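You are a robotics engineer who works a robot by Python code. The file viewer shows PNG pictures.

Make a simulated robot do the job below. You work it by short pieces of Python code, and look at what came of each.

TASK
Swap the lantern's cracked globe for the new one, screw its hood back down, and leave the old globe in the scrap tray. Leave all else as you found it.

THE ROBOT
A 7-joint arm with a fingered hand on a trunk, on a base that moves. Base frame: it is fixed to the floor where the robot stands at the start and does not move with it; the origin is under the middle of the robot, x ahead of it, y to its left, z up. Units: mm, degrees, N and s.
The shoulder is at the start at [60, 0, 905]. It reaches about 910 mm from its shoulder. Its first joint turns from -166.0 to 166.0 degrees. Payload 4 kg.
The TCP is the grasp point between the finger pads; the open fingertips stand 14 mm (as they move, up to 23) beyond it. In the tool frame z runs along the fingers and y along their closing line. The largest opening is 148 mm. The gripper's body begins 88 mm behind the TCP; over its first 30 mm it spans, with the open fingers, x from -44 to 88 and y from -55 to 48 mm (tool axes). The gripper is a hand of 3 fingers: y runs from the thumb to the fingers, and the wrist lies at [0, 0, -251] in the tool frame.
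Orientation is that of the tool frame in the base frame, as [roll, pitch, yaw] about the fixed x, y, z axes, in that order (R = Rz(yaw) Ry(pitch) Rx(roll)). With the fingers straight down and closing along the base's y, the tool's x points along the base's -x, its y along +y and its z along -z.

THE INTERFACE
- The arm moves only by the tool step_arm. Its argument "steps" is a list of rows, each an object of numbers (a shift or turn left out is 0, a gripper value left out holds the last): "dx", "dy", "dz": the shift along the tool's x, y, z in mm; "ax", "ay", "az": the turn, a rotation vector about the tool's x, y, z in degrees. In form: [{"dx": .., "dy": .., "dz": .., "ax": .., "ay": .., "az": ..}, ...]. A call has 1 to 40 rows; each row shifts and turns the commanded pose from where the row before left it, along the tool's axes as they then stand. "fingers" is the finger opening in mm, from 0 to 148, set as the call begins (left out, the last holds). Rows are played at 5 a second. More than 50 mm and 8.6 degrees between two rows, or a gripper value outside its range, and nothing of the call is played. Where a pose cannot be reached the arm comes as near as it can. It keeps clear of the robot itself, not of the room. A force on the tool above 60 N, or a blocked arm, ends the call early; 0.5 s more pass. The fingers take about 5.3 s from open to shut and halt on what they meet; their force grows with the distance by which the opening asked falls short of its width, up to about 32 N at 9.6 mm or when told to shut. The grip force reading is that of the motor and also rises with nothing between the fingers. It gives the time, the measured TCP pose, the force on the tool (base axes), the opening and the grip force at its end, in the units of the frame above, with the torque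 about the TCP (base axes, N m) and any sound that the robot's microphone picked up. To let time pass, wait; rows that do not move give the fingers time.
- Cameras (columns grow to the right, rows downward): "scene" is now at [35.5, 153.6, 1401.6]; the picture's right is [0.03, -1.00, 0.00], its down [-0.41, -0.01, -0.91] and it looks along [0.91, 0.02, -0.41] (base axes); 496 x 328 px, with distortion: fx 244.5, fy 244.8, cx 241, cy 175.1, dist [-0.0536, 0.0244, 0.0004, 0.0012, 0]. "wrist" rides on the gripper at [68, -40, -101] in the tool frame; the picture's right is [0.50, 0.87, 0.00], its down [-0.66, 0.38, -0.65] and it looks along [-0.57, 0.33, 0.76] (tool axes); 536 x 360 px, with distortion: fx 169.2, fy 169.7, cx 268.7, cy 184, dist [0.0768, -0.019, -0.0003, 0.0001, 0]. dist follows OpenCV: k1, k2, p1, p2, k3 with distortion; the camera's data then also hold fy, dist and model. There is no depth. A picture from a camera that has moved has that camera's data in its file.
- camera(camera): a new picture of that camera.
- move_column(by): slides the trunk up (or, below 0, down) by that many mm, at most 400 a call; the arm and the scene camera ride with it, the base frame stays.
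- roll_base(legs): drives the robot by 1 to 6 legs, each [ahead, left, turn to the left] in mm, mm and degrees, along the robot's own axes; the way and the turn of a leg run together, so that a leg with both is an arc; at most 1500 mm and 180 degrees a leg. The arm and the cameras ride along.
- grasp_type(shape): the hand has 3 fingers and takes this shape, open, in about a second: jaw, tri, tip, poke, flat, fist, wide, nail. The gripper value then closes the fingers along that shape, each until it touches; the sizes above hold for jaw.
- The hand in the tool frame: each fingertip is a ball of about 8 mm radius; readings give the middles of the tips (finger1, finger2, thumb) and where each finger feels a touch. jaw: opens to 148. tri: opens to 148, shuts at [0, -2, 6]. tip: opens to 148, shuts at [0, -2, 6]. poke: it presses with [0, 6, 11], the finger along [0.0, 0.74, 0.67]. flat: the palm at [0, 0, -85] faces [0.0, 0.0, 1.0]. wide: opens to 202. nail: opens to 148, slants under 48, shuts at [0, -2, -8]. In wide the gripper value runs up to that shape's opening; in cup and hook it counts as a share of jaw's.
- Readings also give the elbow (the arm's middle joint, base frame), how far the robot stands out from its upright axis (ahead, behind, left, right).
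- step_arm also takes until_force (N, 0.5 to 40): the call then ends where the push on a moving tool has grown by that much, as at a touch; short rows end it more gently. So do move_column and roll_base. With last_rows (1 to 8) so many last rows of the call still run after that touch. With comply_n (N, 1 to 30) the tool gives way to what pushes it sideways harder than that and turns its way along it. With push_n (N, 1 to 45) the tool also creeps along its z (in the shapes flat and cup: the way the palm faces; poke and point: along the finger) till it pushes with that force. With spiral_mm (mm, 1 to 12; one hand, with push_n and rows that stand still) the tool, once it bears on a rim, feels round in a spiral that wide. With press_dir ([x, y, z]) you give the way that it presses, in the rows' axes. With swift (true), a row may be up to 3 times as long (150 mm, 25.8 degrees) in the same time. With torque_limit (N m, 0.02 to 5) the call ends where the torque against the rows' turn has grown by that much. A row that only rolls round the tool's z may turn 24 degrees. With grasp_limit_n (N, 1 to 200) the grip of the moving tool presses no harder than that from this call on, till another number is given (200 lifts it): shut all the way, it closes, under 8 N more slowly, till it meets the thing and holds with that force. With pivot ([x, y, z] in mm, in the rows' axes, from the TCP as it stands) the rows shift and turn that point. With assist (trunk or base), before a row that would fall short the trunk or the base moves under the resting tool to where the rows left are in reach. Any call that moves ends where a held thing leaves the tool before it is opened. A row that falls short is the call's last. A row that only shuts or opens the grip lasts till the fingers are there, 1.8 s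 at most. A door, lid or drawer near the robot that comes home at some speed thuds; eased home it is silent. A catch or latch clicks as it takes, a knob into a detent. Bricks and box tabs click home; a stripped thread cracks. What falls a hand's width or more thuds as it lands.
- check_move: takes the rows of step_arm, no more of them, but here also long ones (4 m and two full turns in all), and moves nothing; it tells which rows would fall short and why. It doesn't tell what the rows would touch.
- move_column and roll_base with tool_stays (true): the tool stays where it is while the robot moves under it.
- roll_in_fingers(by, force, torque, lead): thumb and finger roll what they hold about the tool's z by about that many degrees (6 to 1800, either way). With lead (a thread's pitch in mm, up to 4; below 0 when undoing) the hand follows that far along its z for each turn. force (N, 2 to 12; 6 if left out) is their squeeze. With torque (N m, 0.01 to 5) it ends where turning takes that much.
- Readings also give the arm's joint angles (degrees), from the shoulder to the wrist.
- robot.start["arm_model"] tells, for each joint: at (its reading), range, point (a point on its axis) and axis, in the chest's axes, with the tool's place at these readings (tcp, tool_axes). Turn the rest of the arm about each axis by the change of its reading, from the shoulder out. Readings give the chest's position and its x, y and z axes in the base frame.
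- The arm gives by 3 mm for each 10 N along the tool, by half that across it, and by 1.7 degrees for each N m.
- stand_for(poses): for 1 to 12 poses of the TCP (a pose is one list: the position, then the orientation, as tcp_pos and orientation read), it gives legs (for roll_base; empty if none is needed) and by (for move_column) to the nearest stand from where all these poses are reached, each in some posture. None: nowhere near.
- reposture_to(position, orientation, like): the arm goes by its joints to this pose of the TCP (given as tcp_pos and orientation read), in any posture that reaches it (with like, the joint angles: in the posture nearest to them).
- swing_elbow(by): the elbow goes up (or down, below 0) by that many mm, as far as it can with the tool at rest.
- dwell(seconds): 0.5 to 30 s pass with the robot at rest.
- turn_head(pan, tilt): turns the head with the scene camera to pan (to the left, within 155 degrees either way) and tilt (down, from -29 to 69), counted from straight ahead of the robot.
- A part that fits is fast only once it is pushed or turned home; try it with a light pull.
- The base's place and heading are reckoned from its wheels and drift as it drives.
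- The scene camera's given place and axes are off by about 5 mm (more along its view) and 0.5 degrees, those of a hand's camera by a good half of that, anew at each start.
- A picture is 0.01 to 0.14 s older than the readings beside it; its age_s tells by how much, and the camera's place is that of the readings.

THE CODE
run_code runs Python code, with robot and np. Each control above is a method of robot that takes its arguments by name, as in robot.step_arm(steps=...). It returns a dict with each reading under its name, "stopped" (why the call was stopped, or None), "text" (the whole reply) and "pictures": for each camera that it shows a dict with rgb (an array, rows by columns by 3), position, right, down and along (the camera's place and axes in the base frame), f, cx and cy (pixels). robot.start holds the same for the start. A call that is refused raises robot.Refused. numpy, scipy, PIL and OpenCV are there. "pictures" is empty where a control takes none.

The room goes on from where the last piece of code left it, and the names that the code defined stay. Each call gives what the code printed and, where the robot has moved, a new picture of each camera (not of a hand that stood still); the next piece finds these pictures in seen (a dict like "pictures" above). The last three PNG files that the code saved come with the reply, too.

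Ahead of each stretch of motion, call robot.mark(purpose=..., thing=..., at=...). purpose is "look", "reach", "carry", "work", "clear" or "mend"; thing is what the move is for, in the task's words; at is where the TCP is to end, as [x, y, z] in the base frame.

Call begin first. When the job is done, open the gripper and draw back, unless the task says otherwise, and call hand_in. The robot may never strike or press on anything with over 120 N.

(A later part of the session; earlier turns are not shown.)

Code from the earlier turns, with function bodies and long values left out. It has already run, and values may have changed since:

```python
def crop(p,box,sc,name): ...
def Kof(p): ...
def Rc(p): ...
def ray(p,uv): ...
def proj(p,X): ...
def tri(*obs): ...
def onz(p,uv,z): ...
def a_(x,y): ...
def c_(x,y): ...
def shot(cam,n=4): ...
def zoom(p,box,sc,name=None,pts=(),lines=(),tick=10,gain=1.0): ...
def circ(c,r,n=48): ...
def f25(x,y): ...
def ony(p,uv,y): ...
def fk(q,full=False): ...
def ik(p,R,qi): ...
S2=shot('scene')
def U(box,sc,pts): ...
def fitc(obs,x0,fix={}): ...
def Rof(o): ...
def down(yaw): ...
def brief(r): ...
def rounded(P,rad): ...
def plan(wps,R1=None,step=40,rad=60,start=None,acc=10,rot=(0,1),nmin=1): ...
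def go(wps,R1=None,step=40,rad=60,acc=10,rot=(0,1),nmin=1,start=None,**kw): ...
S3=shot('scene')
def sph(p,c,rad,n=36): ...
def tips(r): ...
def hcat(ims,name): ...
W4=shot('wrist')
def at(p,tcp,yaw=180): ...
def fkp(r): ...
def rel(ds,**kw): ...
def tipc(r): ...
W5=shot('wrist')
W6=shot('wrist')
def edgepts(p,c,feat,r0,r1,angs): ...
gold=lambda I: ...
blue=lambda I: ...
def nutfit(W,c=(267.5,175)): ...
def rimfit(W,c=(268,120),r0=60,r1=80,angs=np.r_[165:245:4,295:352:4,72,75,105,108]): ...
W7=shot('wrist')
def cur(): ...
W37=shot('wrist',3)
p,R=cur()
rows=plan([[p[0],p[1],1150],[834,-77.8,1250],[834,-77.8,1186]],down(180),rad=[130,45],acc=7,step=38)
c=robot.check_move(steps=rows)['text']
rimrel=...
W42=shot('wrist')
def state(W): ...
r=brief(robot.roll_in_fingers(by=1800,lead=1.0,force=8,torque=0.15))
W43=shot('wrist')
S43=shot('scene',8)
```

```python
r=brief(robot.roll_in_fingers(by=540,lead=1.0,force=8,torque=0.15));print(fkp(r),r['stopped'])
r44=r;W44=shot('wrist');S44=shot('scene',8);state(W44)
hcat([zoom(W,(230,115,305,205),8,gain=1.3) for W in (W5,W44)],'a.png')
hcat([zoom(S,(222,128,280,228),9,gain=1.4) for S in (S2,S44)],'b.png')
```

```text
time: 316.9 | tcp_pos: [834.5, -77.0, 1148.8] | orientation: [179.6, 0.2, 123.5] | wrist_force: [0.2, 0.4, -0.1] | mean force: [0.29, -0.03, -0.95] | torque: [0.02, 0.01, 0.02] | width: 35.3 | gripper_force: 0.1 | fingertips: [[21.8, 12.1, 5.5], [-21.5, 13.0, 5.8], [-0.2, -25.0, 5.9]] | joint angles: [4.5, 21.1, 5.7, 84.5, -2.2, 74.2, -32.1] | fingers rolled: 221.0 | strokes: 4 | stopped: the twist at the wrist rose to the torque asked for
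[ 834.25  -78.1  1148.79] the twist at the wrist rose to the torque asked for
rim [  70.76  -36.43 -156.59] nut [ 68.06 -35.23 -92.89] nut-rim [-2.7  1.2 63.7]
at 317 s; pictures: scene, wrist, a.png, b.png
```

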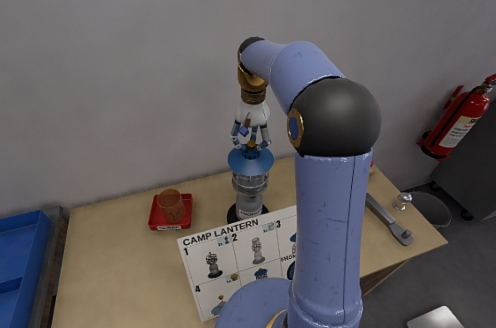

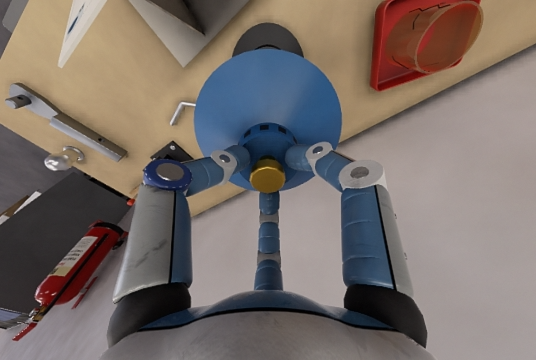

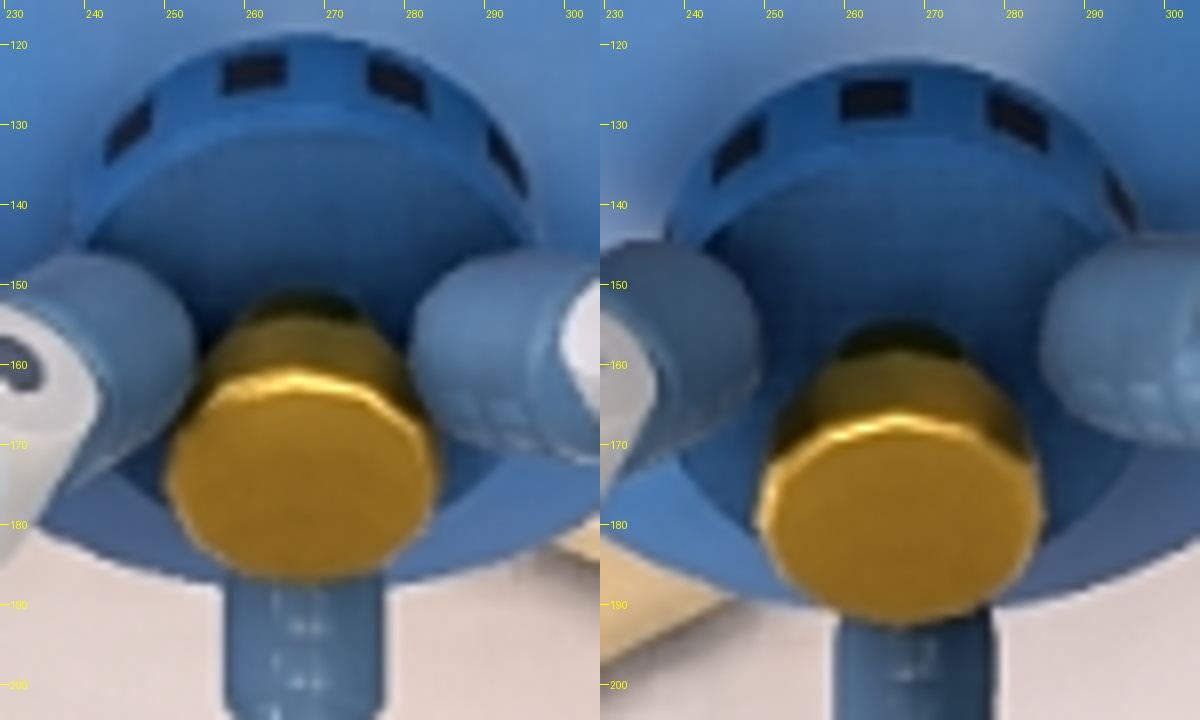

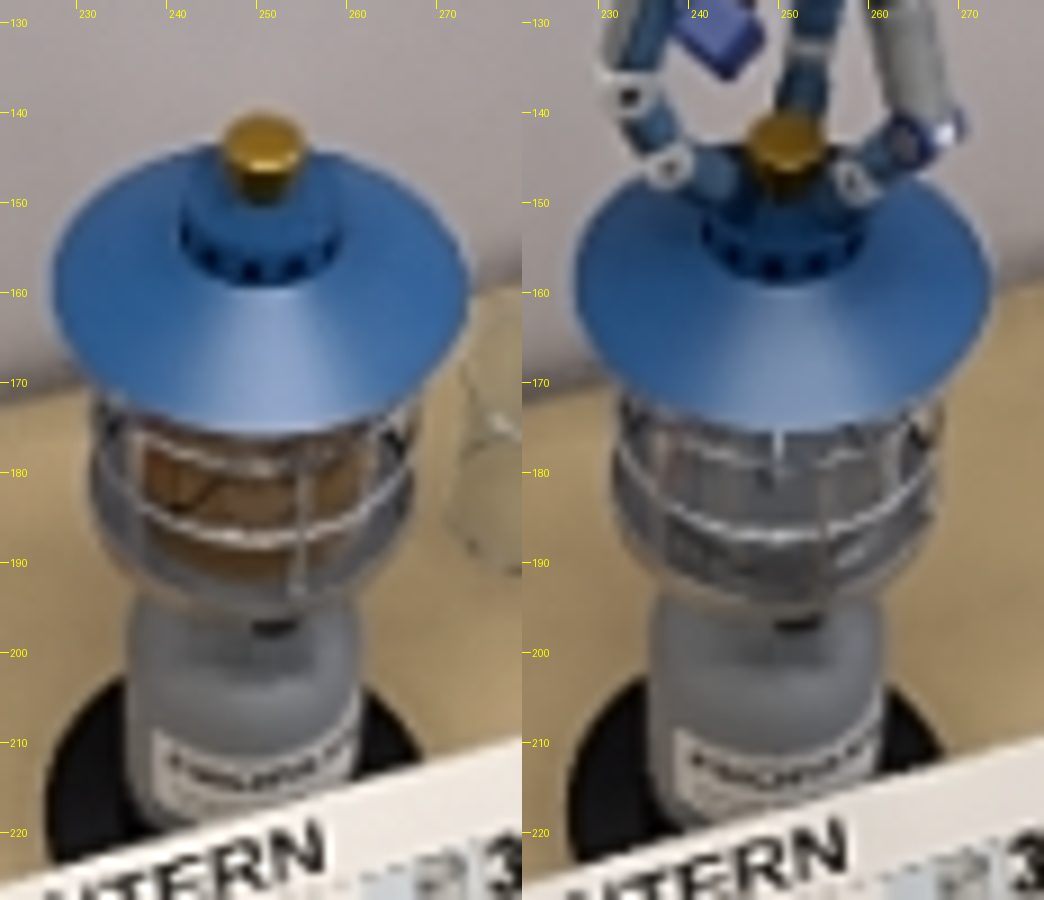

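```python
def nutheight(W,cn,cr,r0,r1):
    E=edgepts(W,cr,blue,r0,r1,np.r_[175:245:4,295:345:4,70,73,107,110]);c=fitc([(W,E)],[834,-77,1092,70],{3:70})
    N=edgepts(W,cn,gold,9,22,np.r_[40:141:5])
    n=fitc([(W,N)],[834,-77,1152,13],{0:c[0][0],1:c[0][1],3:12.9})
    return n[0][2]-c[0][2],n[1],c[1]
for nm,W,cn,cr in (('start',W4,(267,175),(268,120)),('start',W5,(267,174),(268,120)),('1 turn',W6,(267,176),(268,120)),('3.7 turns',W7,(268,176),(268,119)),('thread start',W42,(268,175),(268,119)),('before',W43,(268,179),(268,122)),('now',W44,(267,179),(268,121))):
    print(nm,nutheight(W,cn,cr,60,82))
```

```text
start (np.float64(60.78403341814919), 0.17, 0.09)
start (np.float64(60.57713802256967), 0.15, 0.08)
1 turn (np.float64(61.798593272738344), 0.13, 0.08)
3.7 turns (np.float64(63.82736002930869), 0.3, 0.08)
thread start (np.float64(64.090259530921), 0.2, 0.1)
before (np.float64(60.82825488191861), 0.34, 0.13)
now (np.float64(60.52611197778424), 0.24, 0.11)
at 317 s; pictures: none, as the robot has not moved
```

```python
p,R=cur()
rows=plan([[p[0],p[1],1260],[660,-280,1330]],down(123.5),rad=60,acc=8)
c=robot.check_move(steps=rows)['text'];print(c)
if c.startswith('every'):
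    robot.mark(purpose="clear",thing="lantern",at=[660,-280,1330])
    r=brief(robot.step_arm(steps=rows,fingers=100))
    S45=shot('scene',8);W45=shot('wrist')
    a,b_=[zoom(S,(130,125,420,300),4,gain=1.3,tick=20) for S in (S3,S45)];a.save('a.png');b_.save('b.png')
    hcat([zoom(S,(222,128,280,228),9,gain=1.4) for S in (S2,S45)],'c.png')
```

```text
every row is in reach
fingertips at the last pose, as now bent (base frame): [[658.0, -256.0, 1323.0], [683.0, -291.0, 1323.0], [639.0, -295.0, 1323.0]]
time: 320.1 | tcp_pos: [661.3, -280.5, 1330.1] | orientation: [179.9, 0.2, 123.6] | wrist_force: [0.5, 0.8, 0.7] | torque: [-0.01, -0.02, -0.02] | width: 98.6 | gripper_force: 0.0 | fingertips: [[49.9, 28.6, 6.1], [-49.9, 28.7, 5.3], [-0.2, -57.7, 5.8]] | joint angles: [26.7, 3.2, -7.7, 75.9, 0.4, 100.8, -67.9] | joints allow a turn about the tool's z of: [240.0, -100.0]
at 320 s; pictures: scene, wrist, a.png, b.png, c.png
```

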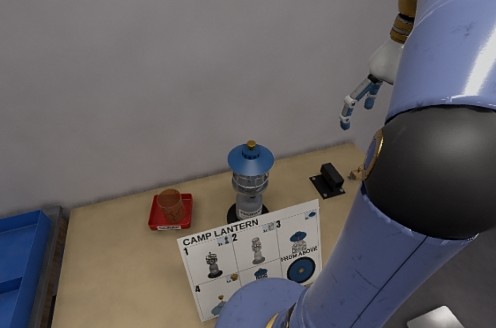

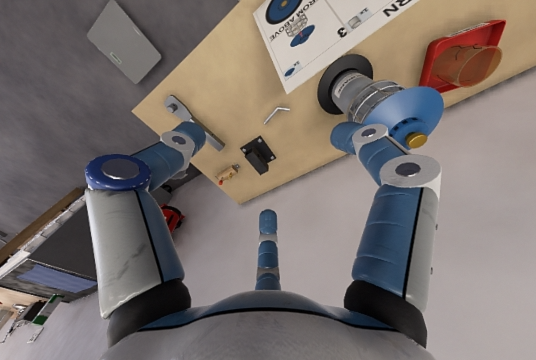

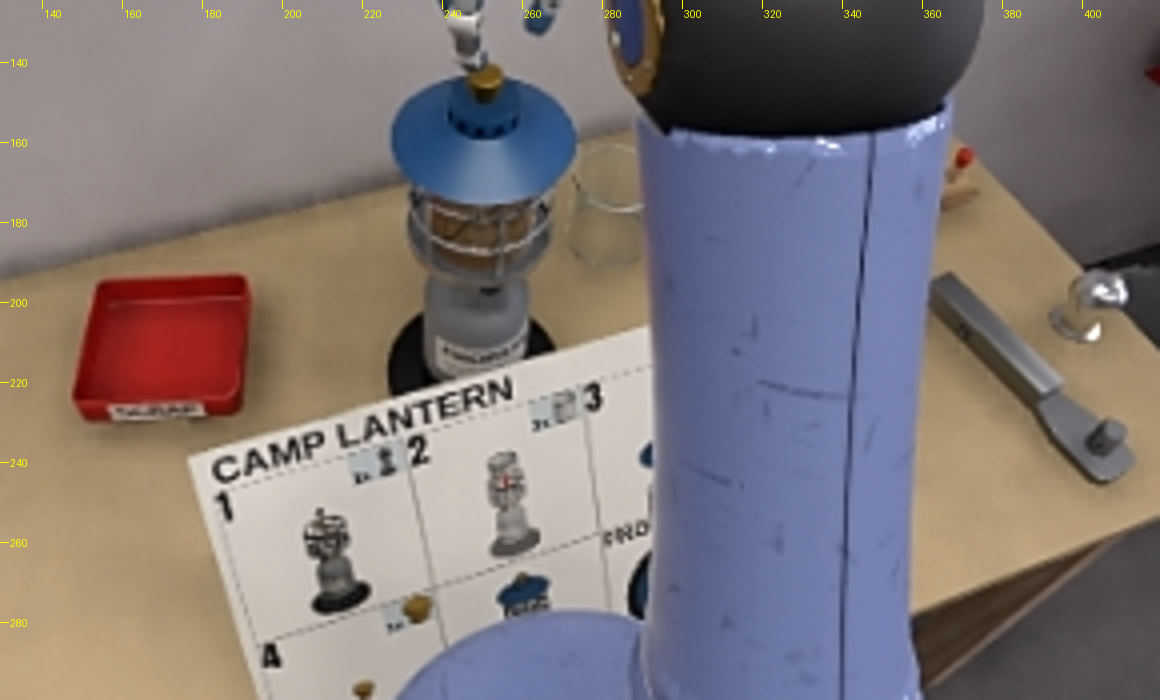

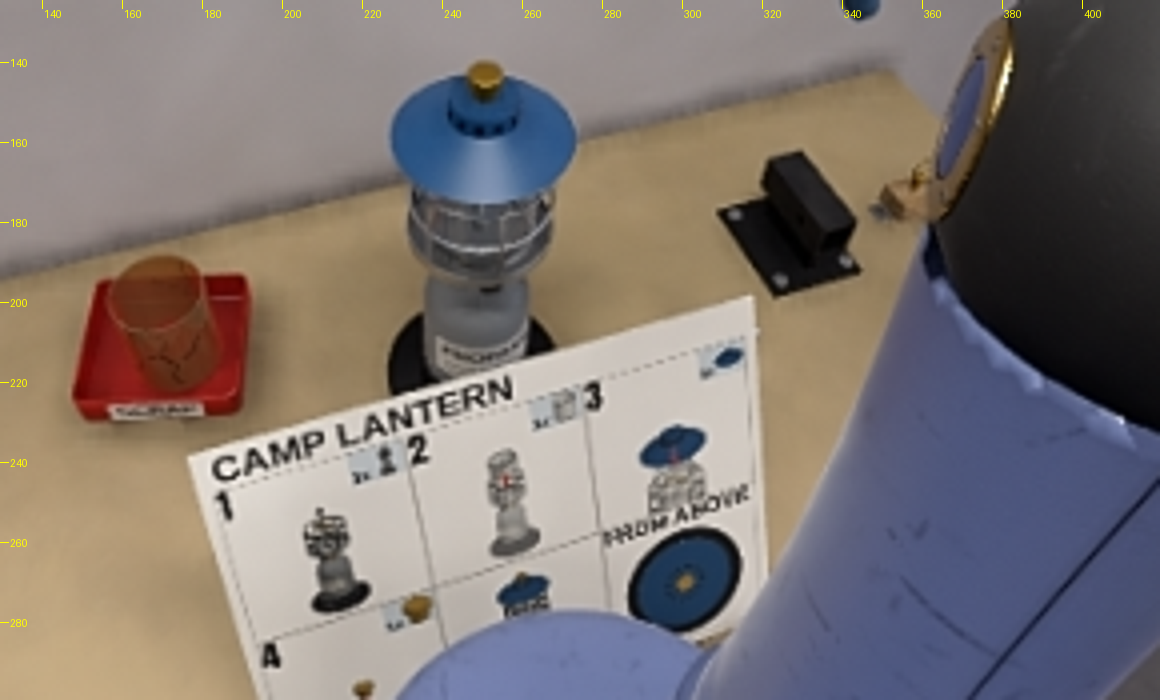

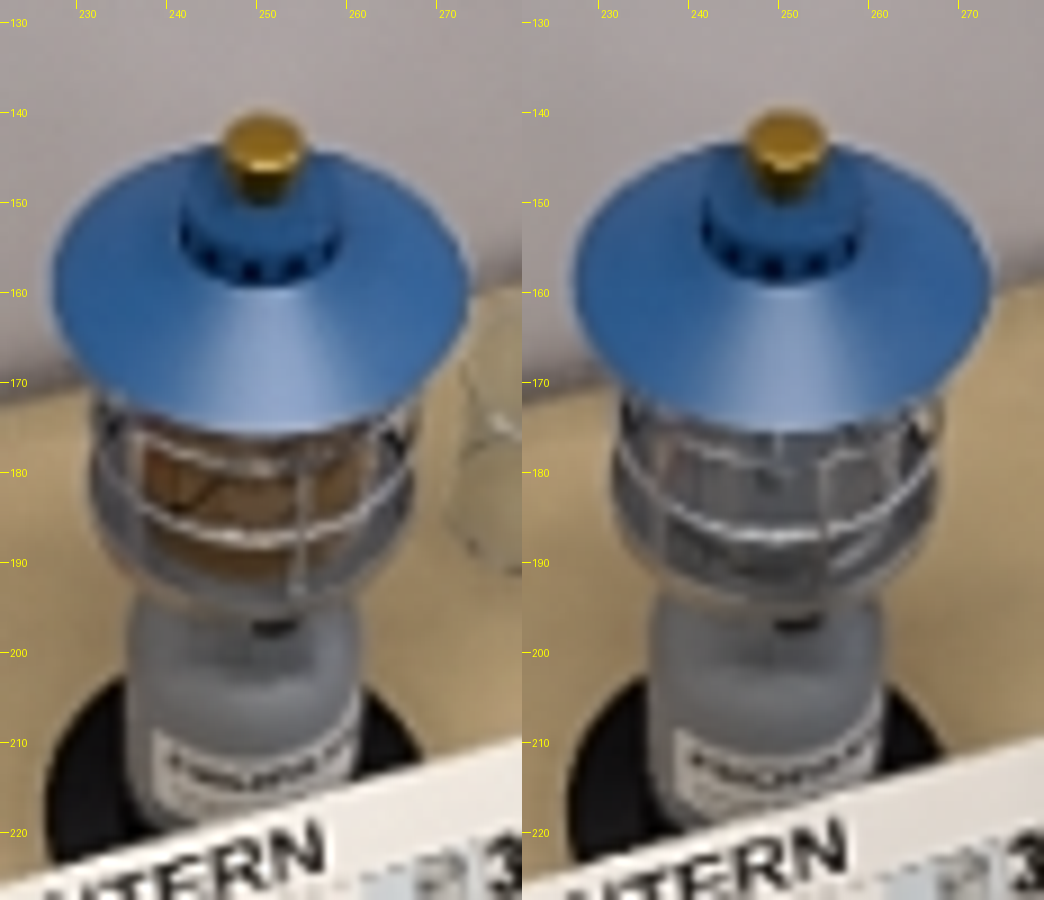

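Request:
hand_in()

```text
Handed in.
```

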